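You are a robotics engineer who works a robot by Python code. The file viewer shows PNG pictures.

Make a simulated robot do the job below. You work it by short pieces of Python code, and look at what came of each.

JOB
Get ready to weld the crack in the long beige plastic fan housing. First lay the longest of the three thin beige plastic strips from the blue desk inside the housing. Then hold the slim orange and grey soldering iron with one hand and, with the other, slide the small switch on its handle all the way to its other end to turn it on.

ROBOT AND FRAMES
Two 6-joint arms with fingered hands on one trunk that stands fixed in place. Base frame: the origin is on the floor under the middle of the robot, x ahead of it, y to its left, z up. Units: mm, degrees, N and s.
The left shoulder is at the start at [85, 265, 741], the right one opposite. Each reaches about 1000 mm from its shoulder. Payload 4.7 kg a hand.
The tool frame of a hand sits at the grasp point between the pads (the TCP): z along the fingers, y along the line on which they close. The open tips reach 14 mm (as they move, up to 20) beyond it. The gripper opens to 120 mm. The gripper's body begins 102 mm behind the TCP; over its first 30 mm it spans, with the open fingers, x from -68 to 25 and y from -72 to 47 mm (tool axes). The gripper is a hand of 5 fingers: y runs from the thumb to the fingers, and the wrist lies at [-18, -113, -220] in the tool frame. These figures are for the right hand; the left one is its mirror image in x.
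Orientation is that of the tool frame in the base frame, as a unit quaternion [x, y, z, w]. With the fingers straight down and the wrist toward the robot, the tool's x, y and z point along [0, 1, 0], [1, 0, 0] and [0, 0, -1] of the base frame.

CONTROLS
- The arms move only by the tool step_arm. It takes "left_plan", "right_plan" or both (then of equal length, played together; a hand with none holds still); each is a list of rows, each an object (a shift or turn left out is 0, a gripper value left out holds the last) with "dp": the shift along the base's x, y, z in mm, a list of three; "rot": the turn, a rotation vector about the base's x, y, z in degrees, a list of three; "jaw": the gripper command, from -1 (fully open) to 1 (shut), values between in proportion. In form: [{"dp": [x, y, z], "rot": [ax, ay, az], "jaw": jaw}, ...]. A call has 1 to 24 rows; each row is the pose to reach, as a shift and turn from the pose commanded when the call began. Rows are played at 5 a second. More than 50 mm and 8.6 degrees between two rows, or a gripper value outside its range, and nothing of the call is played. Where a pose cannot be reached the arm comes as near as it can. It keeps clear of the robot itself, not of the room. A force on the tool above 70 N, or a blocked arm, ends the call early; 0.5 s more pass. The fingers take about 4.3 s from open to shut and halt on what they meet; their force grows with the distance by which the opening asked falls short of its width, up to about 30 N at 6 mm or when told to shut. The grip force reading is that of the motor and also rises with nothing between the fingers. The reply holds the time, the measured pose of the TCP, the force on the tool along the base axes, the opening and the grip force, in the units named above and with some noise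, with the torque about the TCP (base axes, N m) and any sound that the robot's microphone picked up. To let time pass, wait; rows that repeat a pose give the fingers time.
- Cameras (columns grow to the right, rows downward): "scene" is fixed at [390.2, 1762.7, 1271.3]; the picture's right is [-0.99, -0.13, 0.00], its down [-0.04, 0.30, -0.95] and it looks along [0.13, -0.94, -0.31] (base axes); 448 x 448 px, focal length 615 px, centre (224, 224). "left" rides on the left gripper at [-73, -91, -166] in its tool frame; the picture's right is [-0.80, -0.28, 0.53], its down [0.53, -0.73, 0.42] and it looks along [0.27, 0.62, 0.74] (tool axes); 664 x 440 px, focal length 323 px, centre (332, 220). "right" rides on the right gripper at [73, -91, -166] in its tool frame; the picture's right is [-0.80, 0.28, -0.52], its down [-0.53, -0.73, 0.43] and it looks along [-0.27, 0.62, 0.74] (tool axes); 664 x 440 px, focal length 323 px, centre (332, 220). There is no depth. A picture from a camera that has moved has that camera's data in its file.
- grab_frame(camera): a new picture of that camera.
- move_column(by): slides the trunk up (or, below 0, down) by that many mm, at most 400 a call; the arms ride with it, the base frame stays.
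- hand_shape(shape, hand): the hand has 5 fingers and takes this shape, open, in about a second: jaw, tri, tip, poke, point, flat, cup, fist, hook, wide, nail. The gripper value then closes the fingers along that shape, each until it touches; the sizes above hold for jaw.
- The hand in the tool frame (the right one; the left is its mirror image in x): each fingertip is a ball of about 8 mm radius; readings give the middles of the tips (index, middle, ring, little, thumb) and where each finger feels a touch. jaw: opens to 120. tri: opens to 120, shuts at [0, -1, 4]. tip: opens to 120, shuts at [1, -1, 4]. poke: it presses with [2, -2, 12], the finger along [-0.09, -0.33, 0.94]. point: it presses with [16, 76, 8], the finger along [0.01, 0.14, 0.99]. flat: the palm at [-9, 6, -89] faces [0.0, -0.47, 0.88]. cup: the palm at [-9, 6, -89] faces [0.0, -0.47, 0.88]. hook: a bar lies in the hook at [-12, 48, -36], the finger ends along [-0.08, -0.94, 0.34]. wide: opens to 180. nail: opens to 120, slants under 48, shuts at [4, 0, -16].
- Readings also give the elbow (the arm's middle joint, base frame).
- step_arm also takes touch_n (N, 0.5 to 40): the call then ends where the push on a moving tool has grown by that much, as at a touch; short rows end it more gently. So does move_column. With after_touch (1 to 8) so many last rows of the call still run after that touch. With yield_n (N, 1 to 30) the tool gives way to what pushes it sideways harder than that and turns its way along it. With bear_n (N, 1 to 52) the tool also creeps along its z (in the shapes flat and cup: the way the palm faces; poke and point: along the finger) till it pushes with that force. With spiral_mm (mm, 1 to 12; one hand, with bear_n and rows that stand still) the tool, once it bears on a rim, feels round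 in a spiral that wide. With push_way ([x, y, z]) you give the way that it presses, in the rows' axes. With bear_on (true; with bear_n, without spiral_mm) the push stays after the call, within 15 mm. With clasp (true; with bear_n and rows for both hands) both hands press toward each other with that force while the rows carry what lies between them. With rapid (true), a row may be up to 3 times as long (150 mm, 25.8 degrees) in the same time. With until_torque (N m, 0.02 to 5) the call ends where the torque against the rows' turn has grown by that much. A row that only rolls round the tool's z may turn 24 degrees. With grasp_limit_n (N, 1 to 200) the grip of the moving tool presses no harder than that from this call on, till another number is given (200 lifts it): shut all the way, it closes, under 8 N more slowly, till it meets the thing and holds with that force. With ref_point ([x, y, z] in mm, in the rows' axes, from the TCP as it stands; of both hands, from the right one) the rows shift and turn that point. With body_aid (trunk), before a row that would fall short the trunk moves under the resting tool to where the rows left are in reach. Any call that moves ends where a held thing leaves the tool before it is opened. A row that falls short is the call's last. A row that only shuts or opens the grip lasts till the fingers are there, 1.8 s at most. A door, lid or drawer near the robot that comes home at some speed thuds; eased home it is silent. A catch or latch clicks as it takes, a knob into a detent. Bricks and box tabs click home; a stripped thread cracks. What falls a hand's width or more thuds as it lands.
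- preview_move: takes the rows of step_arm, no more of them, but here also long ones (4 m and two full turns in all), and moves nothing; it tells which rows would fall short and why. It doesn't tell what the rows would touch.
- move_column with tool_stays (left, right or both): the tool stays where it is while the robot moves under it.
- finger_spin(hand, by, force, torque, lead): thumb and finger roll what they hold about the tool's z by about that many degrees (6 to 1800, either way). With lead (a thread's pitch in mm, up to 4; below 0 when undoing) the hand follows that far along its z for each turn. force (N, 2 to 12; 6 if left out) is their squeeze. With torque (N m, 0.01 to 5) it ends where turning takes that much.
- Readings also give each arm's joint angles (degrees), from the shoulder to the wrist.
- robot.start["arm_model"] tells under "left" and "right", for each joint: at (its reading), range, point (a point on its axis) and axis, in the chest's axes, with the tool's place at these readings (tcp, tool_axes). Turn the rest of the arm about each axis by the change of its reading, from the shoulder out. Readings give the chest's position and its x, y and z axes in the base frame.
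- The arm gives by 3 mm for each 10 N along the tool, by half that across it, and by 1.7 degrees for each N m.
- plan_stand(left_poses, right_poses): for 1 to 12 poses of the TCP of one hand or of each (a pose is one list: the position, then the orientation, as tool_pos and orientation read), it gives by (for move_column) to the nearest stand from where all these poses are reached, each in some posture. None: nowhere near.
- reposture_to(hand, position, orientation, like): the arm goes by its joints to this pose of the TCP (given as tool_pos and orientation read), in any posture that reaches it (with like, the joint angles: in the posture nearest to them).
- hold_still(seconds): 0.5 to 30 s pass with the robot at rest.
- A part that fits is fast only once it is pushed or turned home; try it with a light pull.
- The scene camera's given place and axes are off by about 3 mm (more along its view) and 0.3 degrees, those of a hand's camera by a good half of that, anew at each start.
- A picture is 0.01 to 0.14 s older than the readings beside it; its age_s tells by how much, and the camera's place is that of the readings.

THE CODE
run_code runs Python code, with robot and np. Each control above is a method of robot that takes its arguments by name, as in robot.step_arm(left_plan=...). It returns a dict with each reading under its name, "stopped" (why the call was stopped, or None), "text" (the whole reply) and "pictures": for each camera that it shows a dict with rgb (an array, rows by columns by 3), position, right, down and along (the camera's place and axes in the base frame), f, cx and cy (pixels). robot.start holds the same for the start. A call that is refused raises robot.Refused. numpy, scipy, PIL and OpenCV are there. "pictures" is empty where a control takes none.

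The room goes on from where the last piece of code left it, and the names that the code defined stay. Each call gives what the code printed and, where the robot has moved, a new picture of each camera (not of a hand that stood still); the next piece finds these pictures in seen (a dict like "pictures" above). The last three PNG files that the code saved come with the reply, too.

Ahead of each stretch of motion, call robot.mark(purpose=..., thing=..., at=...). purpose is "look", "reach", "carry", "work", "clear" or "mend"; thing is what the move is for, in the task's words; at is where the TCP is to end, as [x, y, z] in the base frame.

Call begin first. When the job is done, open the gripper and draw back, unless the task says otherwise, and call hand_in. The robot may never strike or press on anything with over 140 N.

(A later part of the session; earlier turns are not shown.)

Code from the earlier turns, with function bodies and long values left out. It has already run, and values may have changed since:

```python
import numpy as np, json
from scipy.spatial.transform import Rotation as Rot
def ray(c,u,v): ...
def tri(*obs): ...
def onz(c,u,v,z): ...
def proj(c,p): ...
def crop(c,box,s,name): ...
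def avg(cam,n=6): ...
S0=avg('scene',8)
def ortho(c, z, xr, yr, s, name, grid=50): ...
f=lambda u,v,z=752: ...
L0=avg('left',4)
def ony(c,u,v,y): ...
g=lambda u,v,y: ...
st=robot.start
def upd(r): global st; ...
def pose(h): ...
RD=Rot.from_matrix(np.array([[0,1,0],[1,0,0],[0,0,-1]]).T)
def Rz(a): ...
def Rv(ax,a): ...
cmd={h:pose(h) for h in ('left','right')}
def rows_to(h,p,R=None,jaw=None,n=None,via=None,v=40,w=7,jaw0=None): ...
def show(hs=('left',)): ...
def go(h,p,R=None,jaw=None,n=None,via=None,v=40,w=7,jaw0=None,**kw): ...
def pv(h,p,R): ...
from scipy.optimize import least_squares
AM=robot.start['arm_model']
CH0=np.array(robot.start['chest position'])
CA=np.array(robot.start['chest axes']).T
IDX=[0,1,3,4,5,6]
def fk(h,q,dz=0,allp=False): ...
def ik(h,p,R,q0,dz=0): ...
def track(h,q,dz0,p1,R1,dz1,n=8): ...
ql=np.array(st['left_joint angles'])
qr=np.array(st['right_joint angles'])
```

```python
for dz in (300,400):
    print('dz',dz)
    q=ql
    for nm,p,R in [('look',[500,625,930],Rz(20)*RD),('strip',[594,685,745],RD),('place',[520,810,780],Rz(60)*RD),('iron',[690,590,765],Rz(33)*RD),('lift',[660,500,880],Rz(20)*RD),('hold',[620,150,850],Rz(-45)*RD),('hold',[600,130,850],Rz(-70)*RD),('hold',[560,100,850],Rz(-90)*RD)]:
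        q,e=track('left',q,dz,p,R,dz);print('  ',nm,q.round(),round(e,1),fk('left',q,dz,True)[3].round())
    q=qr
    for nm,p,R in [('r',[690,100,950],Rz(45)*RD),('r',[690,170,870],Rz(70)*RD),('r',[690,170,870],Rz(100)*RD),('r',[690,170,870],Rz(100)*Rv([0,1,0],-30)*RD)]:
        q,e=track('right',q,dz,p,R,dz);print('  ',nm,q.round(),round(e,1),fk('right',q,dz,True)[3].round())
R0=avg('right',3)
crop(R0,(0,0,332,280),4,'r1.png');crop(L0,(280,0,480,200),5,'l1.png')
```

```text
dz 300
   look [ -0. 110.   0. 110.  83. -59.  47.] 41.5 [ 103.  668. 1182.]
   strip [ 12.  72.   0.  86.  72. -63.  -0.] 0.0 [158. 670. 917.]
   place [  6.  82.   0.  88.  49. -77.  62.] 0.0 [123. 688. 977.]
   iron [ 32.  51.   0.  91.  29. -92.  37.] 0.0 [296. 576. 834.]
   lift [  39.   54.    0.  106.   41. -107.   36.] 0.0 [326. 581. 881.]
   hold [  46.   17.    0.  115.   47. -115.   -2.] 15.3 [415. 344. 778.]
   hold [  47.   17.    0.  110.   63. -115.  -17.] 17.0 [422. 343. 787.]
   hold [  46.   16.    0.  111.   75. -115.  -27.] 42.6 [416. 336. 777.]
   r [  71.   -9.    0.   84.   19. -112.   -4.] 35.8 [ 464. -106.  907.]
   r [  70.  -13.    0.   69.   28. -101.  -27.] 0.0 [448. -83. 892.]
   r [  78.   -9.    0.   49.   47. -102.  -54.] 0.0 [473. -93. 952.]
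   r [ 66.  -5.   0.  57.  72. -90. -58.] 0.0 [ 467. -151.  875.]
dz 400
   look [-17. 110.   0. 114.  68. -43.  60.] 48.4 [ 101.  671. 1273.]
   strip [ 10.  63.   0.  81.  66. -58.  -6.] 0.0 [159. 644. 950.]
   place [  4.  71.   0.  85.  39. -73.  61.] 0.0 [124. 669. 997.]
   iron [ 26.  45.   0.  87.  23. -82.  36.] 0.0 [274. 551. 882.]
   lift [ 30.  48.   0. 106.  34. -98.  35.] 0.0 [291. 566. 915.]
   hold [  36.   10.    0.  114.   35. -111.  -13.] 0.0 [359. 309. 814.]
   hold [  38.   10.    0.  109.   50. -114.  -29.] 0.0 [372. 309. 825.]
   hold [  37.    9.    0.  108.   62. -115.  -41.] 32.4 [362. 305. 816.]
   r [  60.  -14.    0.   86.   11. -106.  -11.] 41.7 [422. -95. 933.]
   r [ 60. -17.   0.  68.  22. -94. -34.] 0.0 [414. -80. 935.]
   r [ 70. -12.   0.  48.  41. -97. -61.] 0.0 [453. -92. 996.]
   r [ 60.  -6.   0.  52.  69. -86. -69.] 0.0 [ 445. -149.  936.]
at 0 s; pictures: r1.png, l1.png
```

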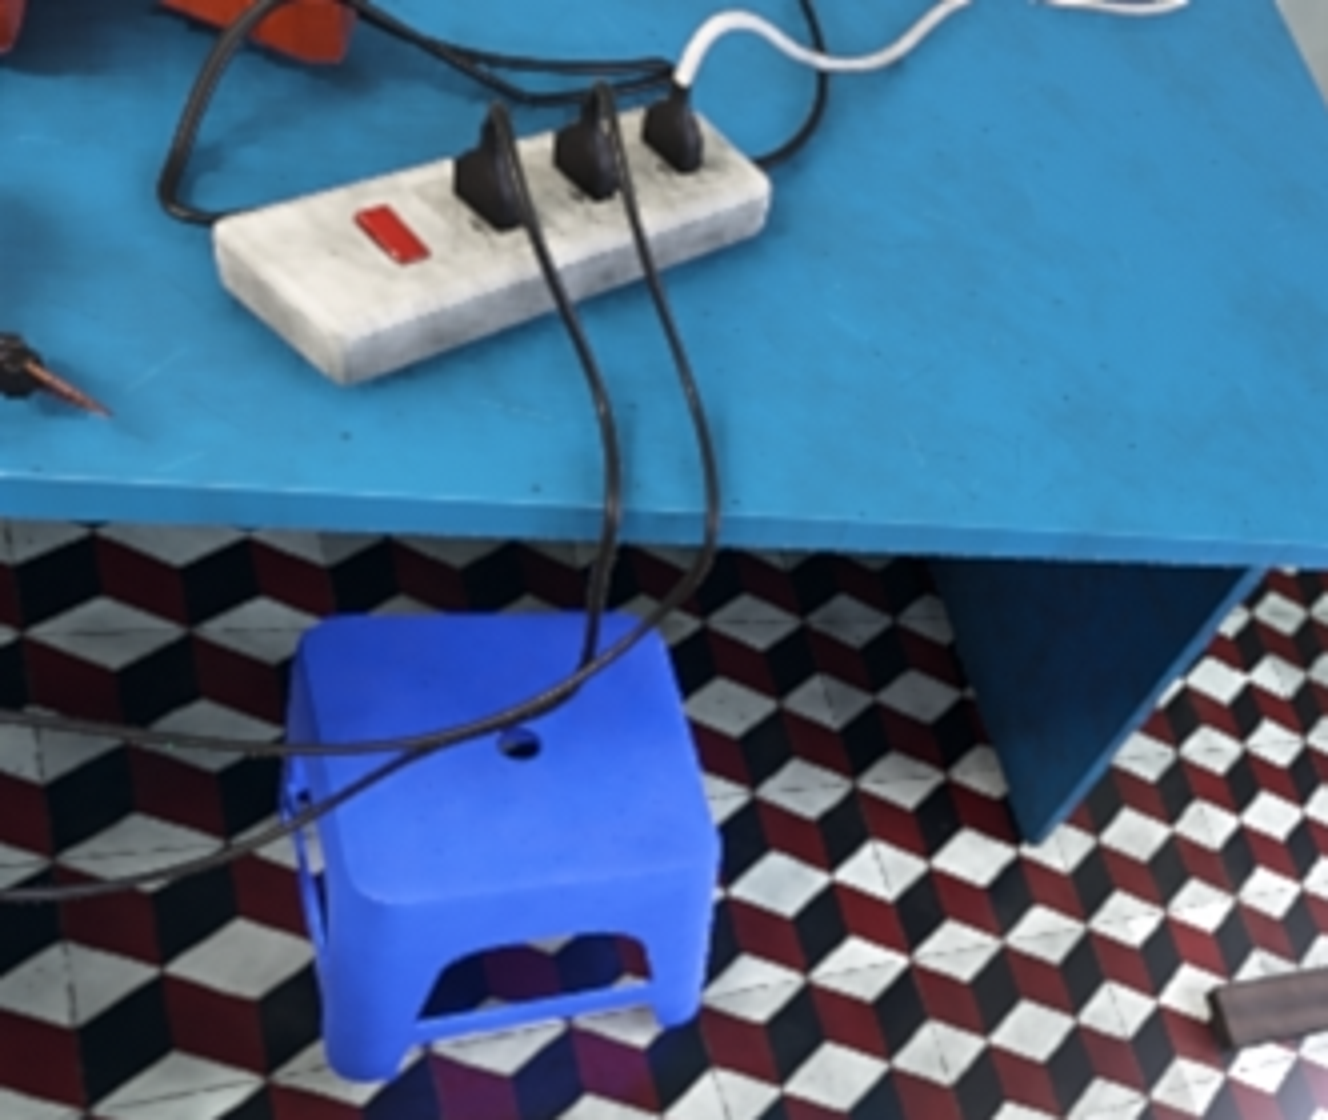

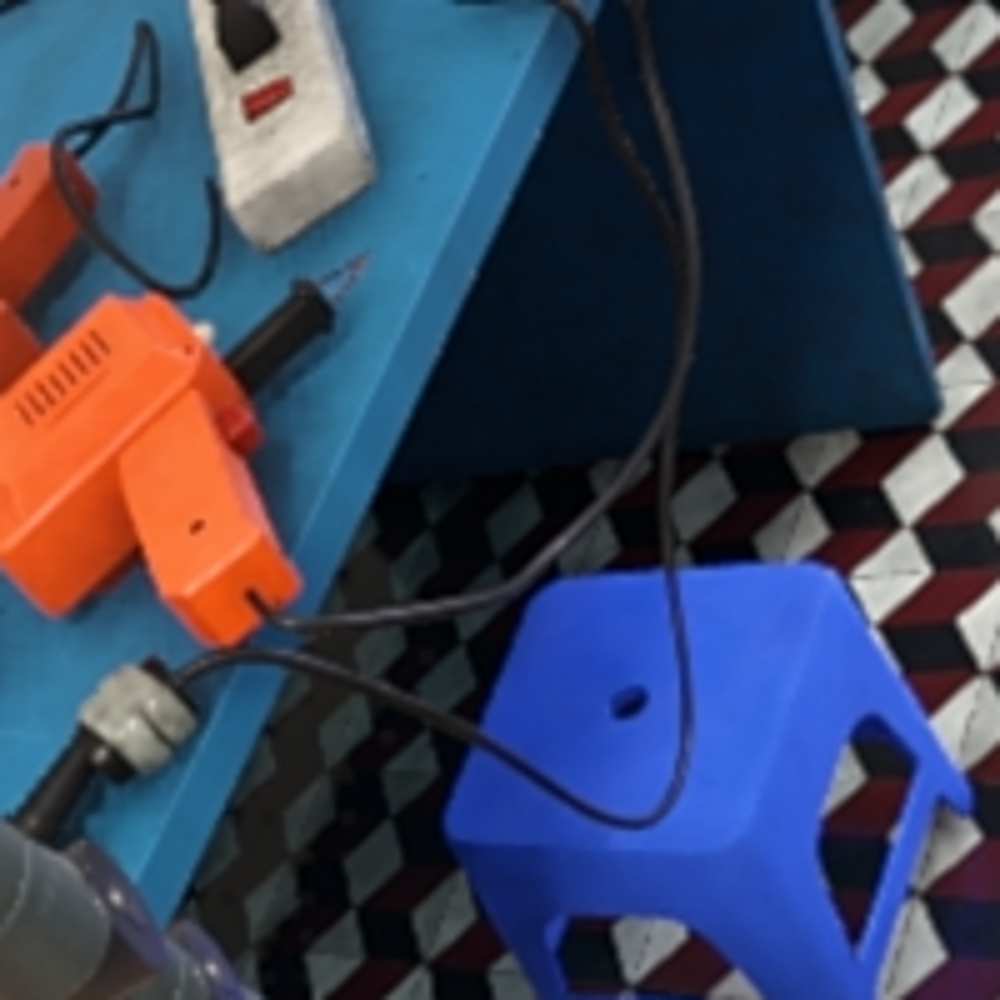

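```python
robot.mark(purpose='reach',thing='longest thin beige plastic strip',at=[594,685,756])
r=upd(robot.move_column(by=400));print(r['text'])
cmd={h:pose(h) for h in ('left','right')}
L1=avg('left',5);R1=avg('right',3)
crop(L1,(280,180,480,400),6,'l1.png')
```

```text
time_s: 5.3
left_tool_pos: [395.5, 471.8, 1308.3]
left_orientation: [0.707, 0.707, -0.001, -0.001]
left_ft_force: [0.1, 0.3, 0.7]
left_ft_torque: [0.03, -0.02, -0.03]
left_width: 119.7
left_grasp_force: 0.1
left_shape: jaw
left_fingertips: [[-6.5, 68.1, 3.7], [12.9, 67.7, 5.4], [33.1, 69.3, -0.3], [51.4, 67.6, -22.0], [0.1, -69.2, 3.0]]
left_joint angles: [41.6, 124.6, 0.0, 110.6, 120.3, -82.6, 29.0]
left_elbow: [24.6, 618.8, 1375.5]
right_tool_pos: [703.0, 8.1, 1438.1]
right_orientation: [0.707, 0.707, -0.001, 0.0]
right_ft_force: [0.2, 0.4, -0.5]
right_ft_torque: [0.0, 0.01, 0.01]
right_width: 119.6
right_grasp_force: 0.1
right_shape: jaw
right_fingertips: [[7.7, 67.6, 4.4], [-13.4, 68.1, 4.9], [-32.6, 69.5, -0.5], [-51.3, 66.8, -22.4], [-0.1, -68.1, 3.0]]
right_joint angles: [123.1, 10.2, 0.0, 33.0, 14.3, -115.3, 24.0]
right_elbow: [425.3, -133.2, 1399.9]
trunk travel left (down, up): [-612.0, 328.0]
chest position: [3.6, 2.6, 1134.9]
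chest axes: [[1.0, 0.0, -0.003], [0.0, 1.0, -0.0023], [0.003, 0.0023, 1.0]]
at 5 s; pictures: scene, right, left, l1.png
```

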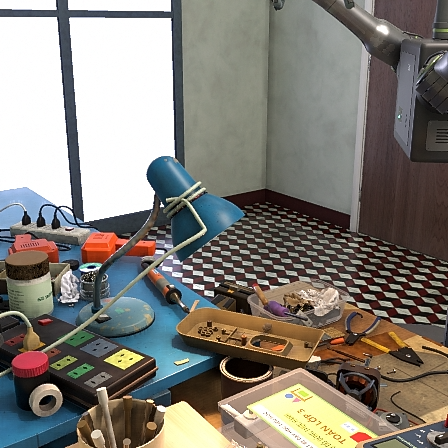

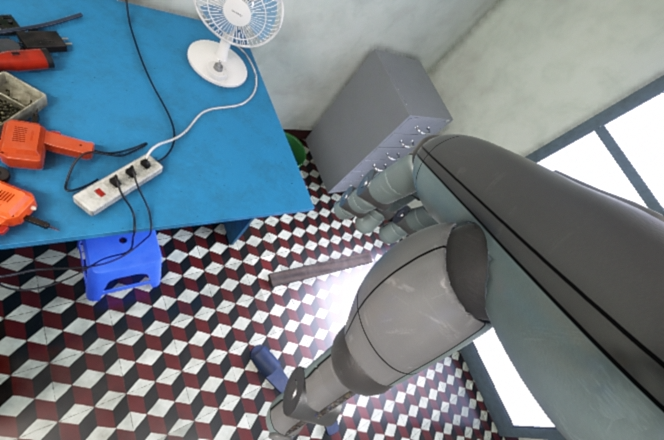

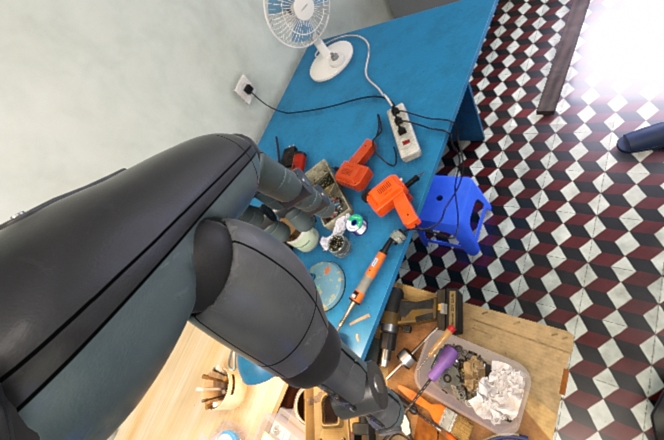

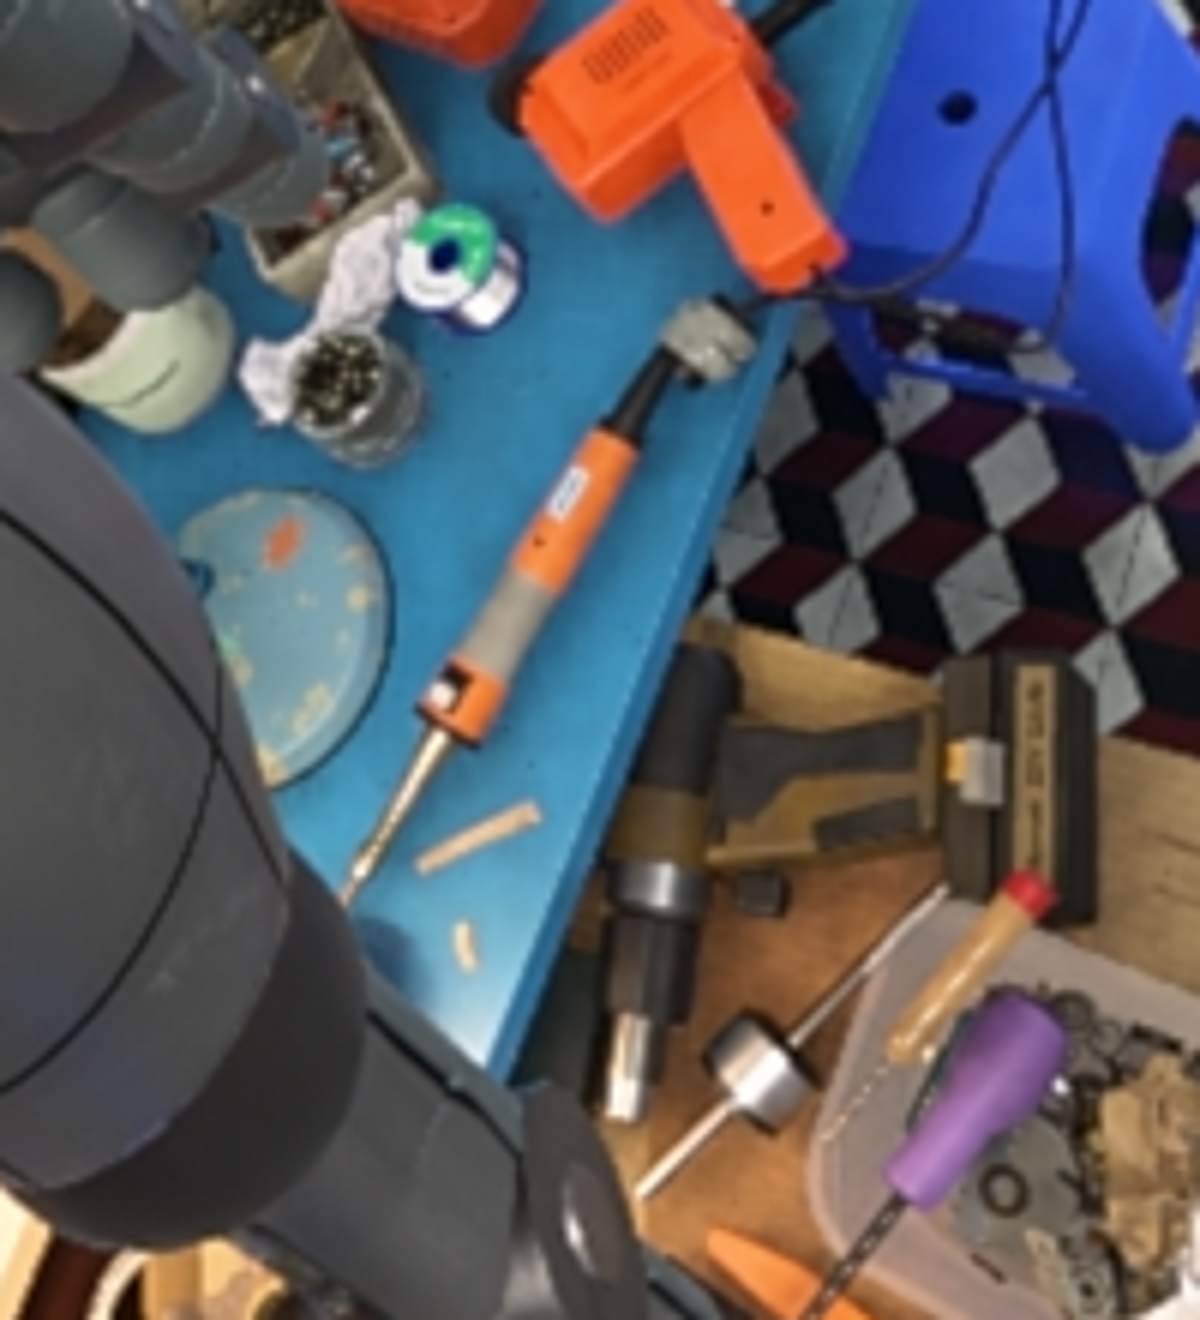

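```python
S1=avg('scene',6)
l=lambda u,v:(L1,280+u/6,180+v/6)
s=lambda u,v:(S1,130+u/14,245+v/14)
print('strip end',tri(l(535,813),s(940,772)))
print('knob',tri(l(440,695),s(587,572)))
print('screw',tri(l(538,541),s(402,426)))
print('label',tri(l(568,493),s(350,368)))
print('plug',tri(l(708,340),s(255,200)))
print('orange spot',tri(l(284,541),(S1,60+280/6,140+965/6)))
print('gun hole',tri(l(767,208),(S0,110+205/6,220+134/6),(L0,638/2,211/2)))
for z in (750,755):
    print(z,onz(*l(535,813),z),onz(*l(418,866),z),onz(*l(462,922),z),onz(*l(470,968),z))
ortho(L1,753,(480,850),(420,850),3,'o.png')
crop(L1,(0,170,100,250),8,'l1.png')
```

```text
strip end (array([593. , 659.1, 752.4]), [0.3, 0.3])
knob (array([642.1, 667.7, 784.4]), [0.3, 0.3])
screw (array([683.6, 605.5, 778.6]), [0.0, 0.0])
label (array([696.1, 585.4, 778.8]), [0.4, 0.4])
plug (array([730. , 505.2, 772.6]), [2.1, 2.1])
orange spot (array([757.2, 720.7, 768.1]), [1.8, 1.8])
gun hole (array([753.3, 454.3, 793.7]), [0.9, 1.5, 2.0])
750 [593.6 660.  750. ] [597.5 716.4 750. ] [568.3 705.9 750. ] [550.6 709.1 750. ]
755 [591.6 658.2 755. ] [595.5 714.2 755. ] [566.5 703.8 755. ] [548.9 707.  755. ]
at 5 s; pictures: o.png, l1.png
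```

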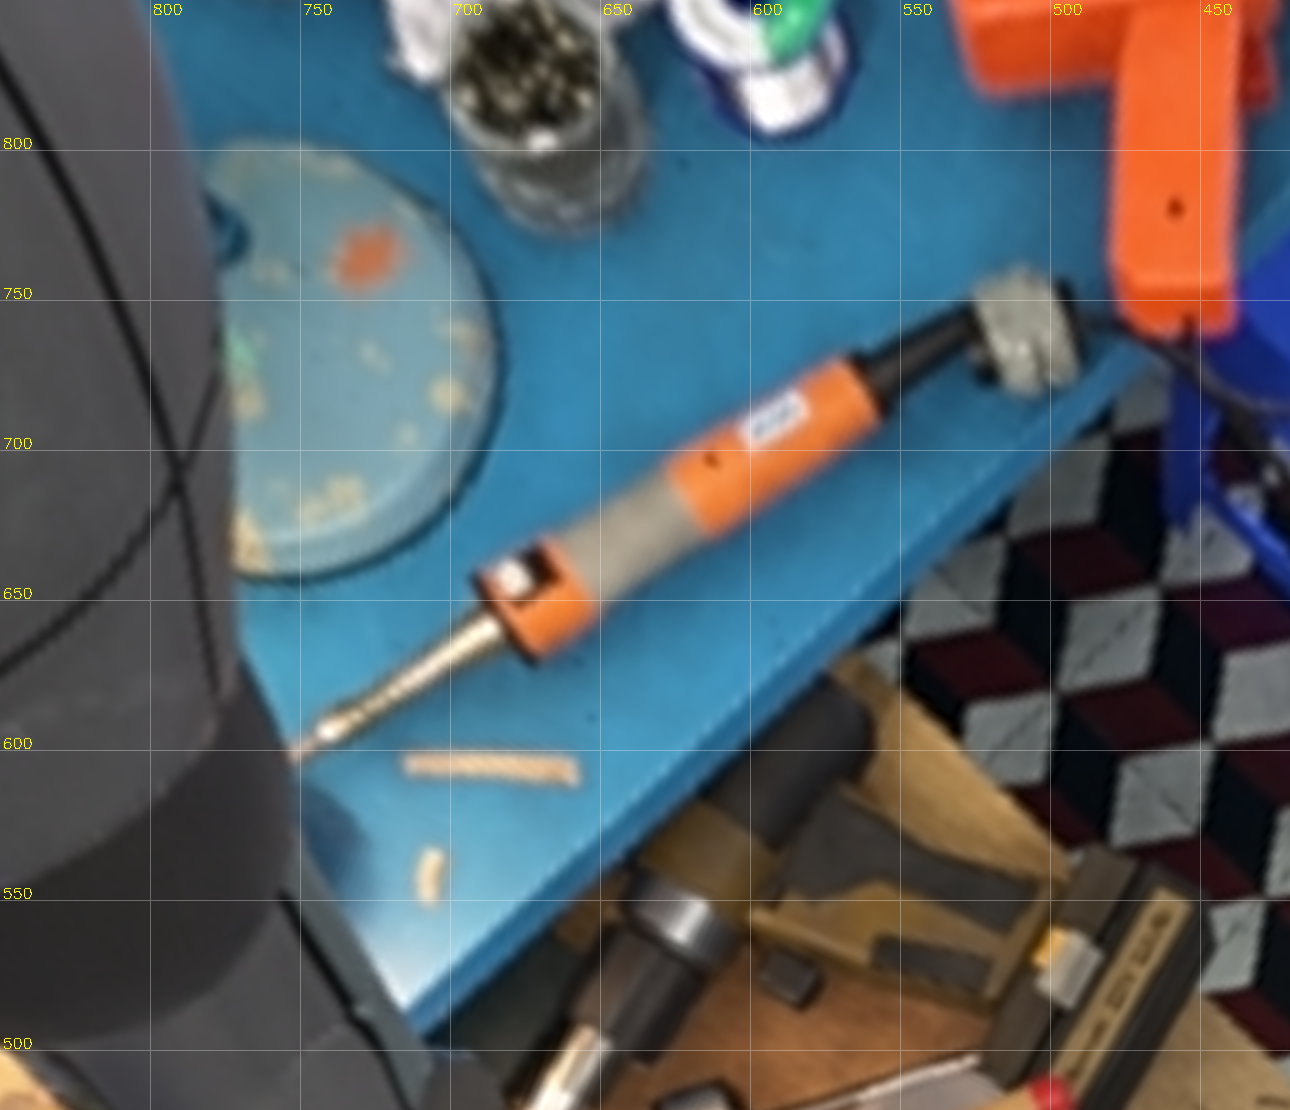

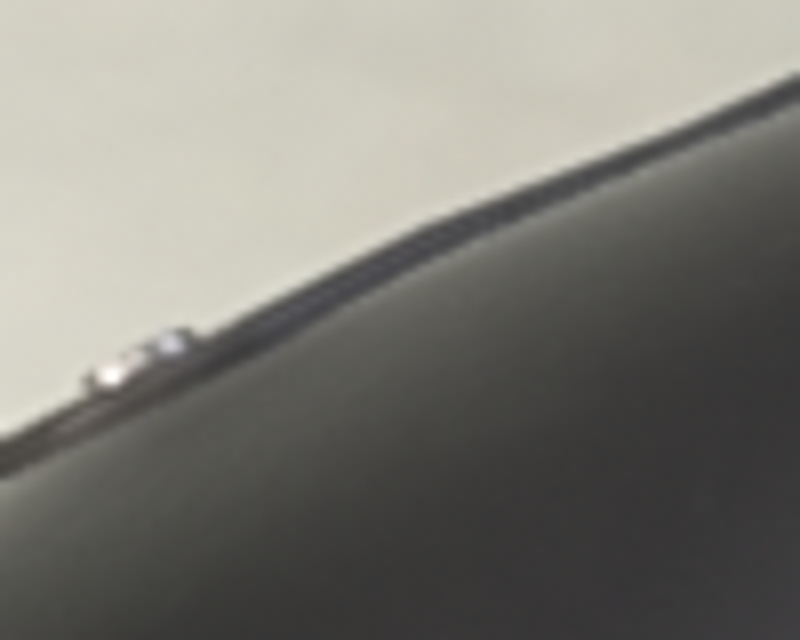

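```python
def backproj_curve(cA,ptsA,cB,ptsB):
    B=np.array(ptsB,float);d=np.r_[0,np.cumsum(np.linalg.norm(np.diff(B,axis=0),axis=1))];t=np.linspace(0,d[-1],300)
    B=np.c_[np.interp(t,d,B[:,0]),np.interp(t,d,B[:,1])];out=[]
    for a in ptsA:
        rs=[tri((cA,*a),(cB,*b)) for b in B];i=np.argmin([r[1][0] for r in rs]);out.append(rs[i])
    return out
cl=[(280+u/5,v/5) for u,v in [(185,680),(250,652),(340,675),(470,735),(580,805),(635,825),(680,785),(685,700),(668,520),(680,300),(665,210),(615,130),(590,30),(560,0)]]
cl2=[(280+u/5,v/5) for u,v in [(185,680),(250,652),(340,675),(470,735),(580,805),(635,825),(680,785),(685,700),(668,520),(690,300),(680,170),(650,70),(635,0)]]
for nm,cr in [('a',[(0,892),(150,875),(300,820),(420,750),(560,695),(680,610),(712,520)]),('b',[(0,715),(200,742),(380,748),(560,700),(598,600),(612,500)])]:
    for c_ in (cl,cl2):
        print(nm,[(p.round().tolist(),e[0]) for p,e in backproj_curve(R0,[(u/4,v/4) for u,v in cr],L0,c_)])
def seg(a,b,r,n=5): return [(*(np.array(a)*(1-t)+np.array(b)*t),r) for t in np.linspace(0,1,n)]
def hand_model(h,kind,half=21):
    S=[]
    for x in (10,-10,-30,-50): S+=seg((x,30,-98),(x,-60,-148),19,7)
    S+=seg((-18,-70,-160),(-18,-113,-220),40,3)+[(73,-91,-166,28)]
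    if kind=='jaw':
        for x,z in ((7,5),(-13,5),(-33,0),(-53,-15)): S+=seg((x,half,z),(x,half+25,z-45),10,5)+seg((x,half+25,z-45),(x,30,-98),11,5)
        S+=seg((0,-half,4),(5,-45,-60),11,5)+seg((5,-45,-60),(5,-45,-120),20,4)
    else:
        S+=seg((2,0,4),(8,30,-98),9,9)
        for x in (-13,-33,-55): S+=seg((x,30,-98),(x,0,-45),11,4)+seg((x,0,-45),(x,-30,-70),11,4)
        S+=seg((0,-30,-30),(5,-45,-60),11,3)+seg((5,-45,-60),(5,-45,-120),20,4)
    S=np.array(S,float)
    if h=='left':S[:,0]*=-1
    return S
HL,HR=hand_model('left','jaw'),hand_model('right','poke')
def clear2(pl,Rl,pr,Rr):
    a=Rl.apply(HL[:,:3])+pl;b=Rr.apply(HR[:,:3])+pr
    D=np.linalg.norm(a[:,None]-b[None],axis=2)-HL[:,3][:,None]-HR[:,3][None];i=np.unravel_index(D.argmin(),D.shape)
    return round(D.min(),1),HL[i[0],:3].round(),HR[i[1],:3].round()
for rel in (120,140,160,180):
  for lean in (0,15,30):
    Rr=Rv([1,0,0],-lean)*Rz(rel)*RD
    ball=np.array([0,108+3,25.]);pr=ball-Rr.apply([2,0,4])
    print(rel,lean,clear2(np.zeros(3),RD,pr,Rr))
```

```text
a [([770.0, 348.0, 586.0], 0.0), ([831.0, 357.0, 485.0], 0.1), ([942.0, 383.0, 340.0], 0.1), ([909.0, 290.0, 572.0], 0.1), ([1269.0, 417.0, 43.0], 0.1), ([1566.0, 452.0, -169.0], 0.1), ([1010.0, 232.0, 706.0], 0.3)]
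a [([771.0, 349.0, 585.0], 0.1), ([830.0, 356.0, 488.0], 0.0), ([942.0, 383.0, 340.0], 0.1), ([901.0, 284.0, 590.0], 0.0), ([933.0, 245.0, 639.0], 0.1), ([975.0, 222.0, 684.0], 0.1), ([1722.0, 505.0, -193.0], 0.5)]
b [([845.0, 421.0, 540.0], 0.1), ([800.0, 282.0, 733.0], 0.0), ([879.0, 285.0, 619.0], 0.1), ([947.0, 252.0, 610.0], 0.1), ([956.0, 248.0, 685.0], 0.2), ([1465.0, 500.0, 72.0], 0.5)]
b [([750.0, 282.0, 813.0], 0.1), ([793.0, 276.0, 749.0], 0.0), ([867.0, 276.0, 646.0], 0.0), ([936.0, 246.0, 630.0], 0.1), ([1376.0, 452.0, 45.0], 0.0), ([1465.0, 500.0, 71.0], 0.8)]
120 0 (np.float64(-17.7), array([  50.,   15., -106.]), array([  5., -45., -80.]))
120 15 (np.float64(0.8), array([ 50.,  30., -98.]), array([  5., -45., -60.]))
120 30 (np.float64(19.4), array([  50.,   15., -106.]), array([  5., -45., -60.]))
140 0 (np.float64(-7.8), array([ 50.,  30., -98.]), array([  5., -45., -60.]))
140 15 (np.float64(8.6), array([ 50.,  30., -98.]), array([  5., -45., -60.]))
140 30 (np.float64(27.0), array([ 50.,  30., -98.]), array([  5., -45., -60.]))
160 0 (np.float64(6.2), array([ 50.,  30., -98.]), array([  5., -45., -60.]))
160 15 (np.float64(22.4), array([ 50.,  30., -98.]), array([  5., -45., -60.]))
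160 30 (np.float64(39.5), array([ 50.,  30., -98.]), array([  5., -45., -60.]))
180 0 (np.float64(15.2), array([  50.,  -30., -131.]), array([ 10.,  30., -98.]))
180 15 (np.float64(37.9), array([ 50.,  30., -98.]), array([  5., -45., -60.]))
180 30 (np.float64(43.5), array([ 53.,  21., -15.]), array([2., 0., 4.]))
at 5 s; pictures: none, as the robot has not moved
```

```python
def fk(h,q,dz=0,allp=False):
    m=AMc[h];Rm=np.eye(3);t=np.zeros(3);pts=[]
    for i in range(7):
        pt=m['point'][i];pts.append(Rm@pt+t)
        if i==2:continue
        a=np.radians(q[i]-m['at'][i]);K=m['K'][i];Ri=np.eye(3)+np.sin(a)*K+(1-np.cos(a))*m['K2'][i]
        t=t+Rm@(pt-Ri@pt);Rm=Rm@Ri
    o=CH0+[0,0,dz]
    p=CA@(Rm@m['tcp']+t)+o;R=CA@Rm@m['tool_axes'].T
    if allp:return [CA@x+o for x in pts]+[p]
    return p,Rot.from_matrix(R)
AMc={}
for h in AM:
    m={k:np.array(v,float) for k,v in AM[h].items()};Ks=[]
    for a in m['axis']:
        a=a/max(np.linalg.norm(a),1e-9);Ks.append(np.array([[0,-a[2],a[1]],[a[2],0,-a[0]],[-a[1],a[0],0]]))
    m['K']=Ks;m['K2']=[k@k for k in Ks];AMc[h]=m
def margin(h,q):
    rg=np.array(AM[h]['range'])[IDX];x=np.array(q)[IDX];return np.minimum(x-rg[:,0],rg[:,1]-x).min()
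import itertools,time
t0=time.time();out=[]
for p in ([680,200,850],[680,280,850],[620,250,850],[720,150,850]):
  for yaw in (-45,-60,-75):
    for up in (0,20,35):
      for roll in (0,-15):
        W=Rz(yaw)*Rv([1,0,0],up)*Rv([0,1,0],roll)
        Rl=W*RD;Rr_=Rv([1,0,0],-15)*Rz(165)*RD
        pr=np.array(p)+W.apply(np.array([0,111,25.])-Rr_.apply([2,0,4]));Rr=W*Rr_
        a,ea=ik('left',p,Rl,[36,10,0,100,40,-100,-13],400);b,eb=ik('right',pr,Rr,[65,-12,0,55,41,-90,-55],400)
        if ea<1 and eb<1: out.append((min(margin('left',a),margin('right',b)).round(),p,yaw,up,roll,a.round().tolist(),b.round().tolist(),pr.round().tolist()))
for o in sorted(out,key=lambda o:-o[0])[:25]:print(o)
print(time.time()-t0)
```

```text
(np.float64(16.0), [720, 150, 850], -60, 35, 0, [35.0, 1.0, 0.0, 109.0, 13.0, -93.0, -55.0], [82.0, -7.0, 0.0, 32.0, 50.0, -79.0, -81.0], [787.0, 188.0, 939.0])
(np.float64(15.0), [720, 150, 850], -75, 35, 0, [36.0, 7.0, 0.0, 106.0, 30.0, -93.0, -62.0], [74.0, -8.0, 0.0, 49.0, 38.0, -80.0, -63.0], [795.0, 169.0, 939.0])
(np.float64(11.0), [680, 200, 850], -60, 35, 0, [31.0, 8.0, 0.0, 117.0, 19.0, -97.0, -52.0], [79.0, -12.0, 0.0, 41.0, 44.0, -81.0, -74.0], [747.0, 238.0, 939.0])
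(np.float64(11.0), [720, 150, 850], -45, 35, -15, [30.0, 0.0, 0.0, 113.0, 12.0, -82.0, -48.0], [83.0, -12.0, 0.0, 34.0, 39.0, -83.0, -85.0], [770.0, 210.0, 938.0])
(np.float64(11.0), [720, 150, 850], -60, 35, -15, [31.0, 8.0, 0.0, 110.0, 32.0, -81.0, -55.0], [79.0, -12.0, 0.0, 42.0, 29.0, -82.0, -70.0], [784.0, 195.0, 938.0])
(np.float64(10.0), [720, 150, 850], -75, 35, -15, [33.0, 15.0, 0.0, 104.0, 51.0, -81.0, -66.0], [77.0, -13.0, 0.0, 48.0, 19.0, -82.0, -55.0], [793.0, 177.0, 938.0])
(np.float64(9.0), [680, 200, 850], -75, 35, 0, [31.0, 15.0, 0.0, 114.0, 37.0, -94.0, -59.0], [72.0, -14.0, 0.0, 54.0, 32.0, -81.0, -58.0], [755.0, 219.0, 939.0])
(np.float64(7.0), [620, 250, 850], -75, 20, 0, [31.0, 27.0, 0.0, 115.0, 56.0, -100.0, -45.0], [86.0, -16.0, 0.0, 27.0, 40.0, -76.0, -55.0], [714.0, 275.0, 916.0])
(np.float64(6.0), [680, 200, 850], -45, 35, -15, [25.0, 7.0, 0.0, 121.0, 19.0, -85.0, -45.0], [82.0, -17.0, 0.0, 39.0, 35.0, -84.0, -80.0], [730.0, 260.0, 938.0])
(np.float64(5.0), [680, 200, 850], -60, 35, -15, [26.0, 16.0, 0.0, 117.0, 39.0, -81.0, -52.0], [78.0, -18.0, 0.0, 46.0, 25.0, -83.0, -65.0], [744.0, 245.0, 938.0])
(np.float64(5.0), [680, 280, 850], -75, 35, 0, [29.0, 28.0, 0.0, 112.0, 49.0, -87.0, -58.0], [84.0, -18.0, 0.0, 32.0, 35.0, -67.0, -59.0], [755.0, 299.0, 939.0])
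(np.float64(5.0), [620, 250, 850], -45, 35, 0, [25.0, 7.0, 0.0, 129.0, 8.0, -104.0, -43.0], [81.0, -18.0, 0.0, 37.0, 49.0, -85.0, -83.0], [675.0, 304.0, 939.0])
(np.float64(4.0), [680, 200, 850], -75, 35, -15, [28.0, 22.0, 0.0, 110.0, 58.0, -80.0, -63.0], [76.0, -19.0, 0.0, 51.0, 14.0, -83.0, -51.0], [753.0, 227.0, 938.0])
(np.float64(3.0), [620, 250, 850], -60, 35, 0, [25.0, 16.0, 0.0, 128.0, 28.0, -99.0, -46.0], [74.0, -20.0, 0.0, 52.0, 36.0, -84.0, -67.0], [687.0, 288.0, 939.0])
(np.float64(2.0), [680, 280, 850], -75, 35, -15, [25.0, 34.0, 0.0, 106.0, 70.0, -73.0, -67.0], [99.0, -21.0, 0.0, 10.0, 25.0, -59.0, -51.0], [753.0, 307.0, 938.0])
(np.float64(1.0), [620, 250, 850], -75, 35, 0, [25.0, 24.0, 0.0, 124.0, 46.0, -94.0, -53.0], [68.0, -22.0, 0.0, 63.0, 23.0, -85.0, -54.0], [695.0, 269.0, 939.0])
2.083836793899536
at 5 s; pictures: none, as the robot has not moved
```

```python
def camrel(c,h):
    p,R=pose(h);return {k:(R.inv().apply(c[k]-p) if k=='position' else R.inv().apply(c[k])) for k in ('position','right','down','along')}
CR={'left':camrel(L1,'left'),'right':camrel(R1,'right')}
def camat(h,p,R):
    c={k:(R.apply(v)+p if k=='position' else R.apply(v)) for k,v in CR[h].items()};c.update(f=322.9,cx=332,cy=220);return c
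out=[]
for p in ([660,100,850],[700,100,850],[640,60,850],[660,100,800],[700,100,900]):
  for yaw in (-50,-60,-70):
    for up in (20,30):
        W=Rz(yaw)*Rv([1,0,0],up)
        Rl=W*RD;Rr_=Rv([1,0,0],-15)*Rz(165)*RD
        pr=np.array(p)+W.apply(np.array([0,111,25.])-Rr_.apply([2,0,4]));Rr=W*Rr_
        a,ea=ik('left',p,Rl,[36,10,0,100,40,-100,-13],400);b,eb=ik('right',pr,Rr,[65,-12,0,55,41,-90,-55],400)
        if ea<1 and eb<1: out.append((min(margin('left',a),margin('right',b)).round(),p,yaw,up,a.round().tolist(),b.round().tolist(),pr.round().tolist()))
for o in sorted(out,key=lambda o:-o[0])[:12]:print(o)
lamp=np.array([[595,800,889],[486,800,977],[617,800,1071],[594,685,752]])
for p,R in [([720,-20,1060],Rz(-60)*Rv([1,0,0],15)*Rz(165)*RD),([720,-20,1080],Rz(90)*Rv([1,0,0],-15)*Rv([0,1,0],-15)*RD)]:
    print(proj(camat('right',np.array(p),R),lamp).round());print(pv('right',p,R))
    print(track('right',qr,400,p,R,400))
for p,R in [([545,540,1075],Rz(0)*RD)]:
    print(proj(S0,p));print(robot.preview_move(left_plan=rows_to('left',p,R,via=[[530,490,1260]]))['text'])
    print(track('left',ql,400,p,R,400))
for p in ([530,490,1260],[545,540,1075],[570,580,950],[585,640,860],[594,680,800]):
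    print(ik('left',p,RD,[10,80,0,90,70,-60,0],400))
```

```text
(np.float64(17.0), [700, 100, 850], -60, 30, [37.0, -5.0, 0.0, 109.0, 9.0, -98.0, -53.0], [77.0, -5.0, 0.0, 40.0, 49.0, -88.0, -77.0], [773.0, 142.0, 932.0])
(np.float64(17.0), [700, 100, 850], -70, 30, [37.0, -1.0, 0.0, 107.0, 20.0, -98.0, -57.0], [73.0, -5.0, 0.0, 50.0, 43.0, -88.0, -66.0], [780.0, 128.0, 932.0])
(np.float64(14.0), [660, 100, 800], -60, 20, [32.0, -5.0, 0.0, 109.0, 15.0, -101.0, -48.0], [78.0, -7.0, 0.0, 29.0, 48.0, -88.0, -77.0], [745.0, 148.0, 866.0])
(np.float64(14.0), [660, 100, 800], -70, 20, [33.0, -1.0, 0.0, 107.0, 25.0, -101.0, -53.0], [72.0, -7.0, 0.0, 42.0, 43.0, -89.0, -65.0], [752.0, 133.0, 866.0])
(np.float64(14.0), [660, 100, 800], -70, 30, [29.0, -6.0, 0.0, 112.0, 16.0, -97.0, -62.0], [63.0, -9.0, 0.0, 63.0, 38.0, -91.0, -65.0], [740.0, 128.0, 882.0])
(np.float64(13.0), [660, 100, 850], -60, 30, [33.0, -9.0, 0.0, 116.0, 6.0, -102.0, -55.0], [70.0, -7.0, 0.0, 57.0, 46.0, -96.0, -70.0], [733.0, 142.0, 932.0])
(np.float64(13.0), [700, 100, 850], -50, 30, [37.0, -10.0, 0.0, 109.0, -3.0, -97.0, -48.0], [84.0, -5.0, 0.0, 26.0, 55.0, -88.0, -90.0], [765.0, 154.0, 932.0])
(np.float64(13.0), [660, 100, 800], -60, 30, [28.0, -10.0, 0.0, 113.0, 5.0, -95.0, -58.0], [66.0, -8.0, 0.0, 56.0, 43.0, -93.0, -74.0], [733.0, 142.0, 882.0])
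(np.float64(12.0), [660, 100, 850], -70, 30, [34.0, -4.0, 0.0, 115.0, 18.0, -103.0, -58.0], [67.0, -8.0, 0.0, 64.0, 40.0, -95.0, -61.0], [740.0, 128.0, 932.0])
(np.float64(11.0), [700, 100, 900], -50, 30, [42.0, -8.0, 0.0, 110.0, -1.0, -104.0, -45.0], [88.0, -3.0, 0.0, 26.0, 56.0, -91.0, -87.0], [765.0, 154.0, 982.0])
(np.float64(11.0), [700, 100, 900], -60, 30, [42.0, -3.0, 0.0, 110.0, 11.0, -104.0, -49.0], [81.0, -3.0, 0.0, 40.0, 51.0, -91.0, -74.0], [773.0, 142.0, 982.0])
(np.float64(11.0), [700, 100, 900], -70, 30, [42.0, 1.0, 0.0, 109.0, 22.0, -104.0, -53.0], [77.0, -4.0, 0.0, 50.0, 45.0, -90.0, -63.0], [780.0, 128.0, 982.0])
[[377.  65.]
 [383.   4.]
 [443.  27.]
 [325. 102.]]
right hand would fall short: row 1 (row 1: joint 5 at its end (1 is at the shoulder); short by 374.0 mm and 104.0 degrees; another posture of the arm reaches the last pose; with body_aid the robot looks for a place from which the rows are in reach)
right fingertips at the last pose, as now bent (base frame): [[696.0, 43.0, 1060.0], [715.0, 48.0, 1064.0], [732.0, 53.0, 1074.0], [744.0, 53.0, 1100.0], [739.0, -87.0, 1054.0]]
(array([  71.76902681,   10.07248971,    0.        ,   73.15814559,
         64.38090205, -111.40767167,  -58.82897773]), np.float64(21.79703650763536))
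[[288.  57.]
 [284.  -6.]
 [346.  15.]
 [241. 100.]]
right hand would fall short: row 1 (row 1: joint 5 at its end (1 is at the shoulder); short by 355.0 mm and 92.0 degrees; another posture of the arm reaches the last pose; with body_aid the robot looks for a place from which the rows are in reach)
right fingertips at the last pose, as now bent (base frame): [[709.0, 46.0, 1093.0], [729.0, 46.0, 1097.0], [747.0, 45.0, 1107.0], [759.0, 38.0, 1132.0], [725.0, -87.0, 1061.0]]
(array([  67.38275659,   12.75518441,    0.        ,   82.18788513,
         67.33399111, -101.44915367,  -45.6769037 ]), np.float64(21.52218690505335))
[229.14538386 129.43893466]
every row is in reach
left fingertips at the last pose, as now bent (base frame): [[612.0, 532.0, 1074.0], [612.0, 552.0, 1073.0], [613.0, 572.0, 1078.0], [611.0, 590.0, 1100.0], [475.0, 539.0, 1075.0]]
(array([ 24.39165104,  92.40792527,   0.        , 111.72798111,
        84.25945744, -77.76684428,  29.44908961]), np.float64(9.801692337546786))
(array([  63.20173867,   79.37809306,    0.        ,  103.93643626,
         83.76997101, -115.        ,   32.15182353]), np.float64(9.057032824197734))
(array([ 24.39165104,  92.40792527,   0.        , 111.72798111,
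        84.25945744, -77.76684428,  29.44908961]), np.float64(2.654018755403138e-13))
(array([ 14.05799567,  81.77477555,   0.        , 107.20123963,
        72.90003048, -70.65718234,  22.41793735]), np.float64(3.020919898021801e-13))
(array([ 10.413453  ,  73.62636492,   0.        ,  95.36530123,
        69.32294725, -64.78856527,   9.05031908]), np.float64(1.7727694960581232e-13))
(array([ 10.77707922,  67.91452499,   0.        ,  84.94193601,
        68.48671951, -61.39691061,  -1.74191257]), np.float64(7.325036456648692e-12))
at 5 s; pictures: scene
```

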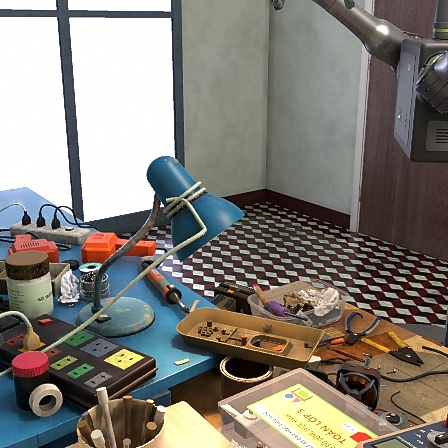

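```python
DZ=400
def ease(n,k=0.65):
    ts=np.arange(1,n+1)/n;return (1-k)*ts+k*(3*ts**2-2*ts**3)
def jrows(h,p,R,like,n,jaw=None,jaw0=None,bump=None):
    p0,R0_=cmd[h];qa=np.array(st[h+'_joint angles']);qb,e=ik(h,p,R,like,DZ);assert e<1,e
    pa,Ra=fk(h,qa,DZ);dp=p0-pa;dr=(R0_*Ra.inv()).as_rotvec();rows=[]
    for t in ease(n):
        pp,RR=fk(h,qa+(qb-qa)*t,DZ);pp=pp+dp*(1-t);RR=Rot.from_rotvec(dr*(1-t))*RR
        r={'dp':(pp-p0).round(2).tolist(),'rot':(RR*R0_.inv()).as_rotvec(degrees=True).round(3).tolist()}
        if jaw is not None:r['jaw']=float(jaw if jaw0 is None else jaw0+(jaw-jaw0)*t)
        rows.append(r)
    return rows
def steps(rows):
    d=np.array([[0,0,0]]+[r.get('dp',[0,0,0]) for r in rows]);Rr=Rot.from_rotvec([[0,0,0]]+[r.get('rot',[0,0,0]) for r in rows],degrees=True)
    return np.linalg.norm(np.diff(d,axis=0),axis=1).max().round(1),np.degrees((Rr[1:]*Rr[:-1].inv()).magnitude()).max().round(1)
pL=np.array([560,555,1020.]);RL=Rz(0)*RD
pR=np.array([730,-50,1060.]);RR=Rz(90)*Rv([1,0,0],-15)*Rv([0,1,0],-15)*RD
lr=jrows('left',pL,RL,[24,85,0,110,84,-77,29],18);rr=jrows('right',pR,RR,[67,12,0,82,67,-101,-45],18)
print(steps(lr),steps(rr))
print(np.array([r['dp'] for r in lr])[::3]+cmd['left'][0]);print(np.array([r['dp'] for r in rr])[::3]+cmd['right'][0])
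print(robot.preview_move(left_plan=lr,right_plan=rr)['text'])
p0=cmd['left'][0]
print(robot.preview_move(left_plan=lr+[{'dp':(np.array([594,680,745])-p0).tolist()},{'dp':(np.array([690,590,765])-p0).tolist(),'rot':[0,0,33]},{'dp':(np.array([690,300,850])-p0).tolist(),'rot':[0,0,-20]}])['text'])
```

```text
(np.float64(25.7), np.float64(0.2)) (np.float64(29.8), np.float64(7.1))
[[ 401.58  475.19 1303.01]
 [ 432.73  492.18 1272.66]
 [ 473.5   513.52 1222.77]
 [ 511.94  532.71 1159.42]
 [ 539.96  546.04 1093.89]
 [ 555.47  553.05 1040.89]]
[[ 708.73    7.51 1428.65]
 [ 735.23    2.79 1377.12]
 [ 761.11   -7.61 1300.27]
 [ 771.46  -22.05 1213.55]
 [ 761.81  -36.17 1135.06]
 [ 741.1   -46.33 1079.74]]
every row is in reach
left fingertips at the last pose, as now bent (base frame): [[627.0, 547.0, 1019.0], [627.0, 567.0, 1018.0], [628.0, 587.0, 1023.0], [626.0, 605.0, 1045.0], [490.0, 554.0, 1020.0]]
right fingertips at the last pose, as now bent (base frame): [[719.0, 16.0, 1073.0], [739.0, 16.0, 1077.0], [757.0, 15.0, 1087.0], [769.0, 8.0, 1112.0], [735.0, -117.0, 1041.0]]
every row is in reach
left fingertips at the last pose, as now bent (base frame): [[750.0, 269.0, 849.0], [757.0, 288.0, 848.0], [765.0, 306.0, 853.0], [769.0, 324.0, 875.0], [624.0, 323.0, 850.0]]
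at 5 s; pictures: scene
```

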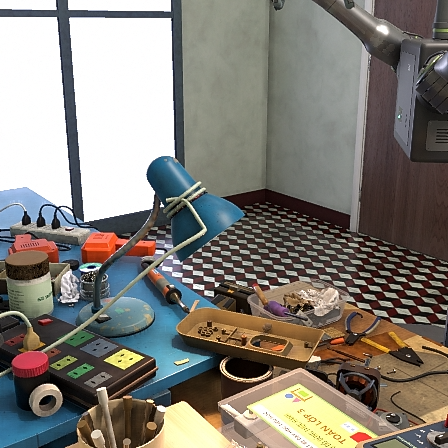

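```python
robot.mark(purpose='reach',thing='longest thin beige plastic strip',at=[594,680,756])
r=upd(robot.hand_shape(shape='nail',hand='left'))
lr=jrows('left',pL,RL,[24,85,0,110,84,-77,29],18,jaw=0.7);rr=jrows('right',pR,RR,[67,12,0,82,67,-101,-45],18)
r=upd(robot.step_arm(left_plan=lr,right_plan=rr));print(r['text'])
cmd={'left':(pL,RL),'right':(pR,RR)}
S2=avg('scene',6);L2=avg('left',5);R2=avg('right',5)
crop(S2,(170,30,320,180),8,'s1.png')
crop(L2,(250,160,530,440),4.5,'l1.png')
```

```text
time_s: 11.9
left_tool_pos: [559.5, 552.9, 1023.8]
left_orientation: [0.708, 0.706, -0.001, 0.0]
left_ft_force: [-0.8, -0.5, 0.9]
left_ft_torque: [0.0, 0.0, -0.02]
left_width: 18.1
left_grasp_force: 0.0
left_shape: nail
left_fingertips: [[-4.1, 18.2, -15.8], [10.0, -4.6, -55.7], [30.1, -8.5, -66.3], [43.2, -9.2, -73.5], [-2.9, -18.3, -16.0]]
left_joint angles: [-19.5, 130.7, 0.0, 109.0, 109.2, -23.5, 22.5]
left_elbow: [151.2, 596.1, 1394.3]
right_tool_pos: [730.3, -50.5, 1061.3]
right_orientation: [-0.017, 0.983, 0.129, 0.129]
right_ft_force: [-0.4, 0.3, 0.1]
right_ft_torque: [-0.02, 0.0, 0.0]
right_width: 119.6
right_grasp_force: 0.0
right_shape: jaw
right_fingertips: [[7.7, 67.6, 4.4], [-13.4, 68.1, 4.9], [-32.6, 69.5, -0.5], [-51.3, 66.8, -22.4], [-0.1, -68.1, 3.0]]
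right_joint angles: [65.2, 15.7, 0.0, 81.9, 69.8, -100.9, -48.5]
right_elbow: [491.3, -299.6, 1002.5]
left joints allow a turn about the tool's z of: [0.0, 0.0]
right joints allow a turn about the tool's z of: [110.0, -30.0]
trunk travel left (down, up): [-612.0, 328.0]
chest position: [4.6, 1.9, 1134.7]
chest axes: [[1.0, 0.0, -0.0043], [0.0, 1.0, -0.0017], [0.0043, 0.0017, 1.0]]
at 12 s; pictures: scene, right, left, s1.png, l1.png
```

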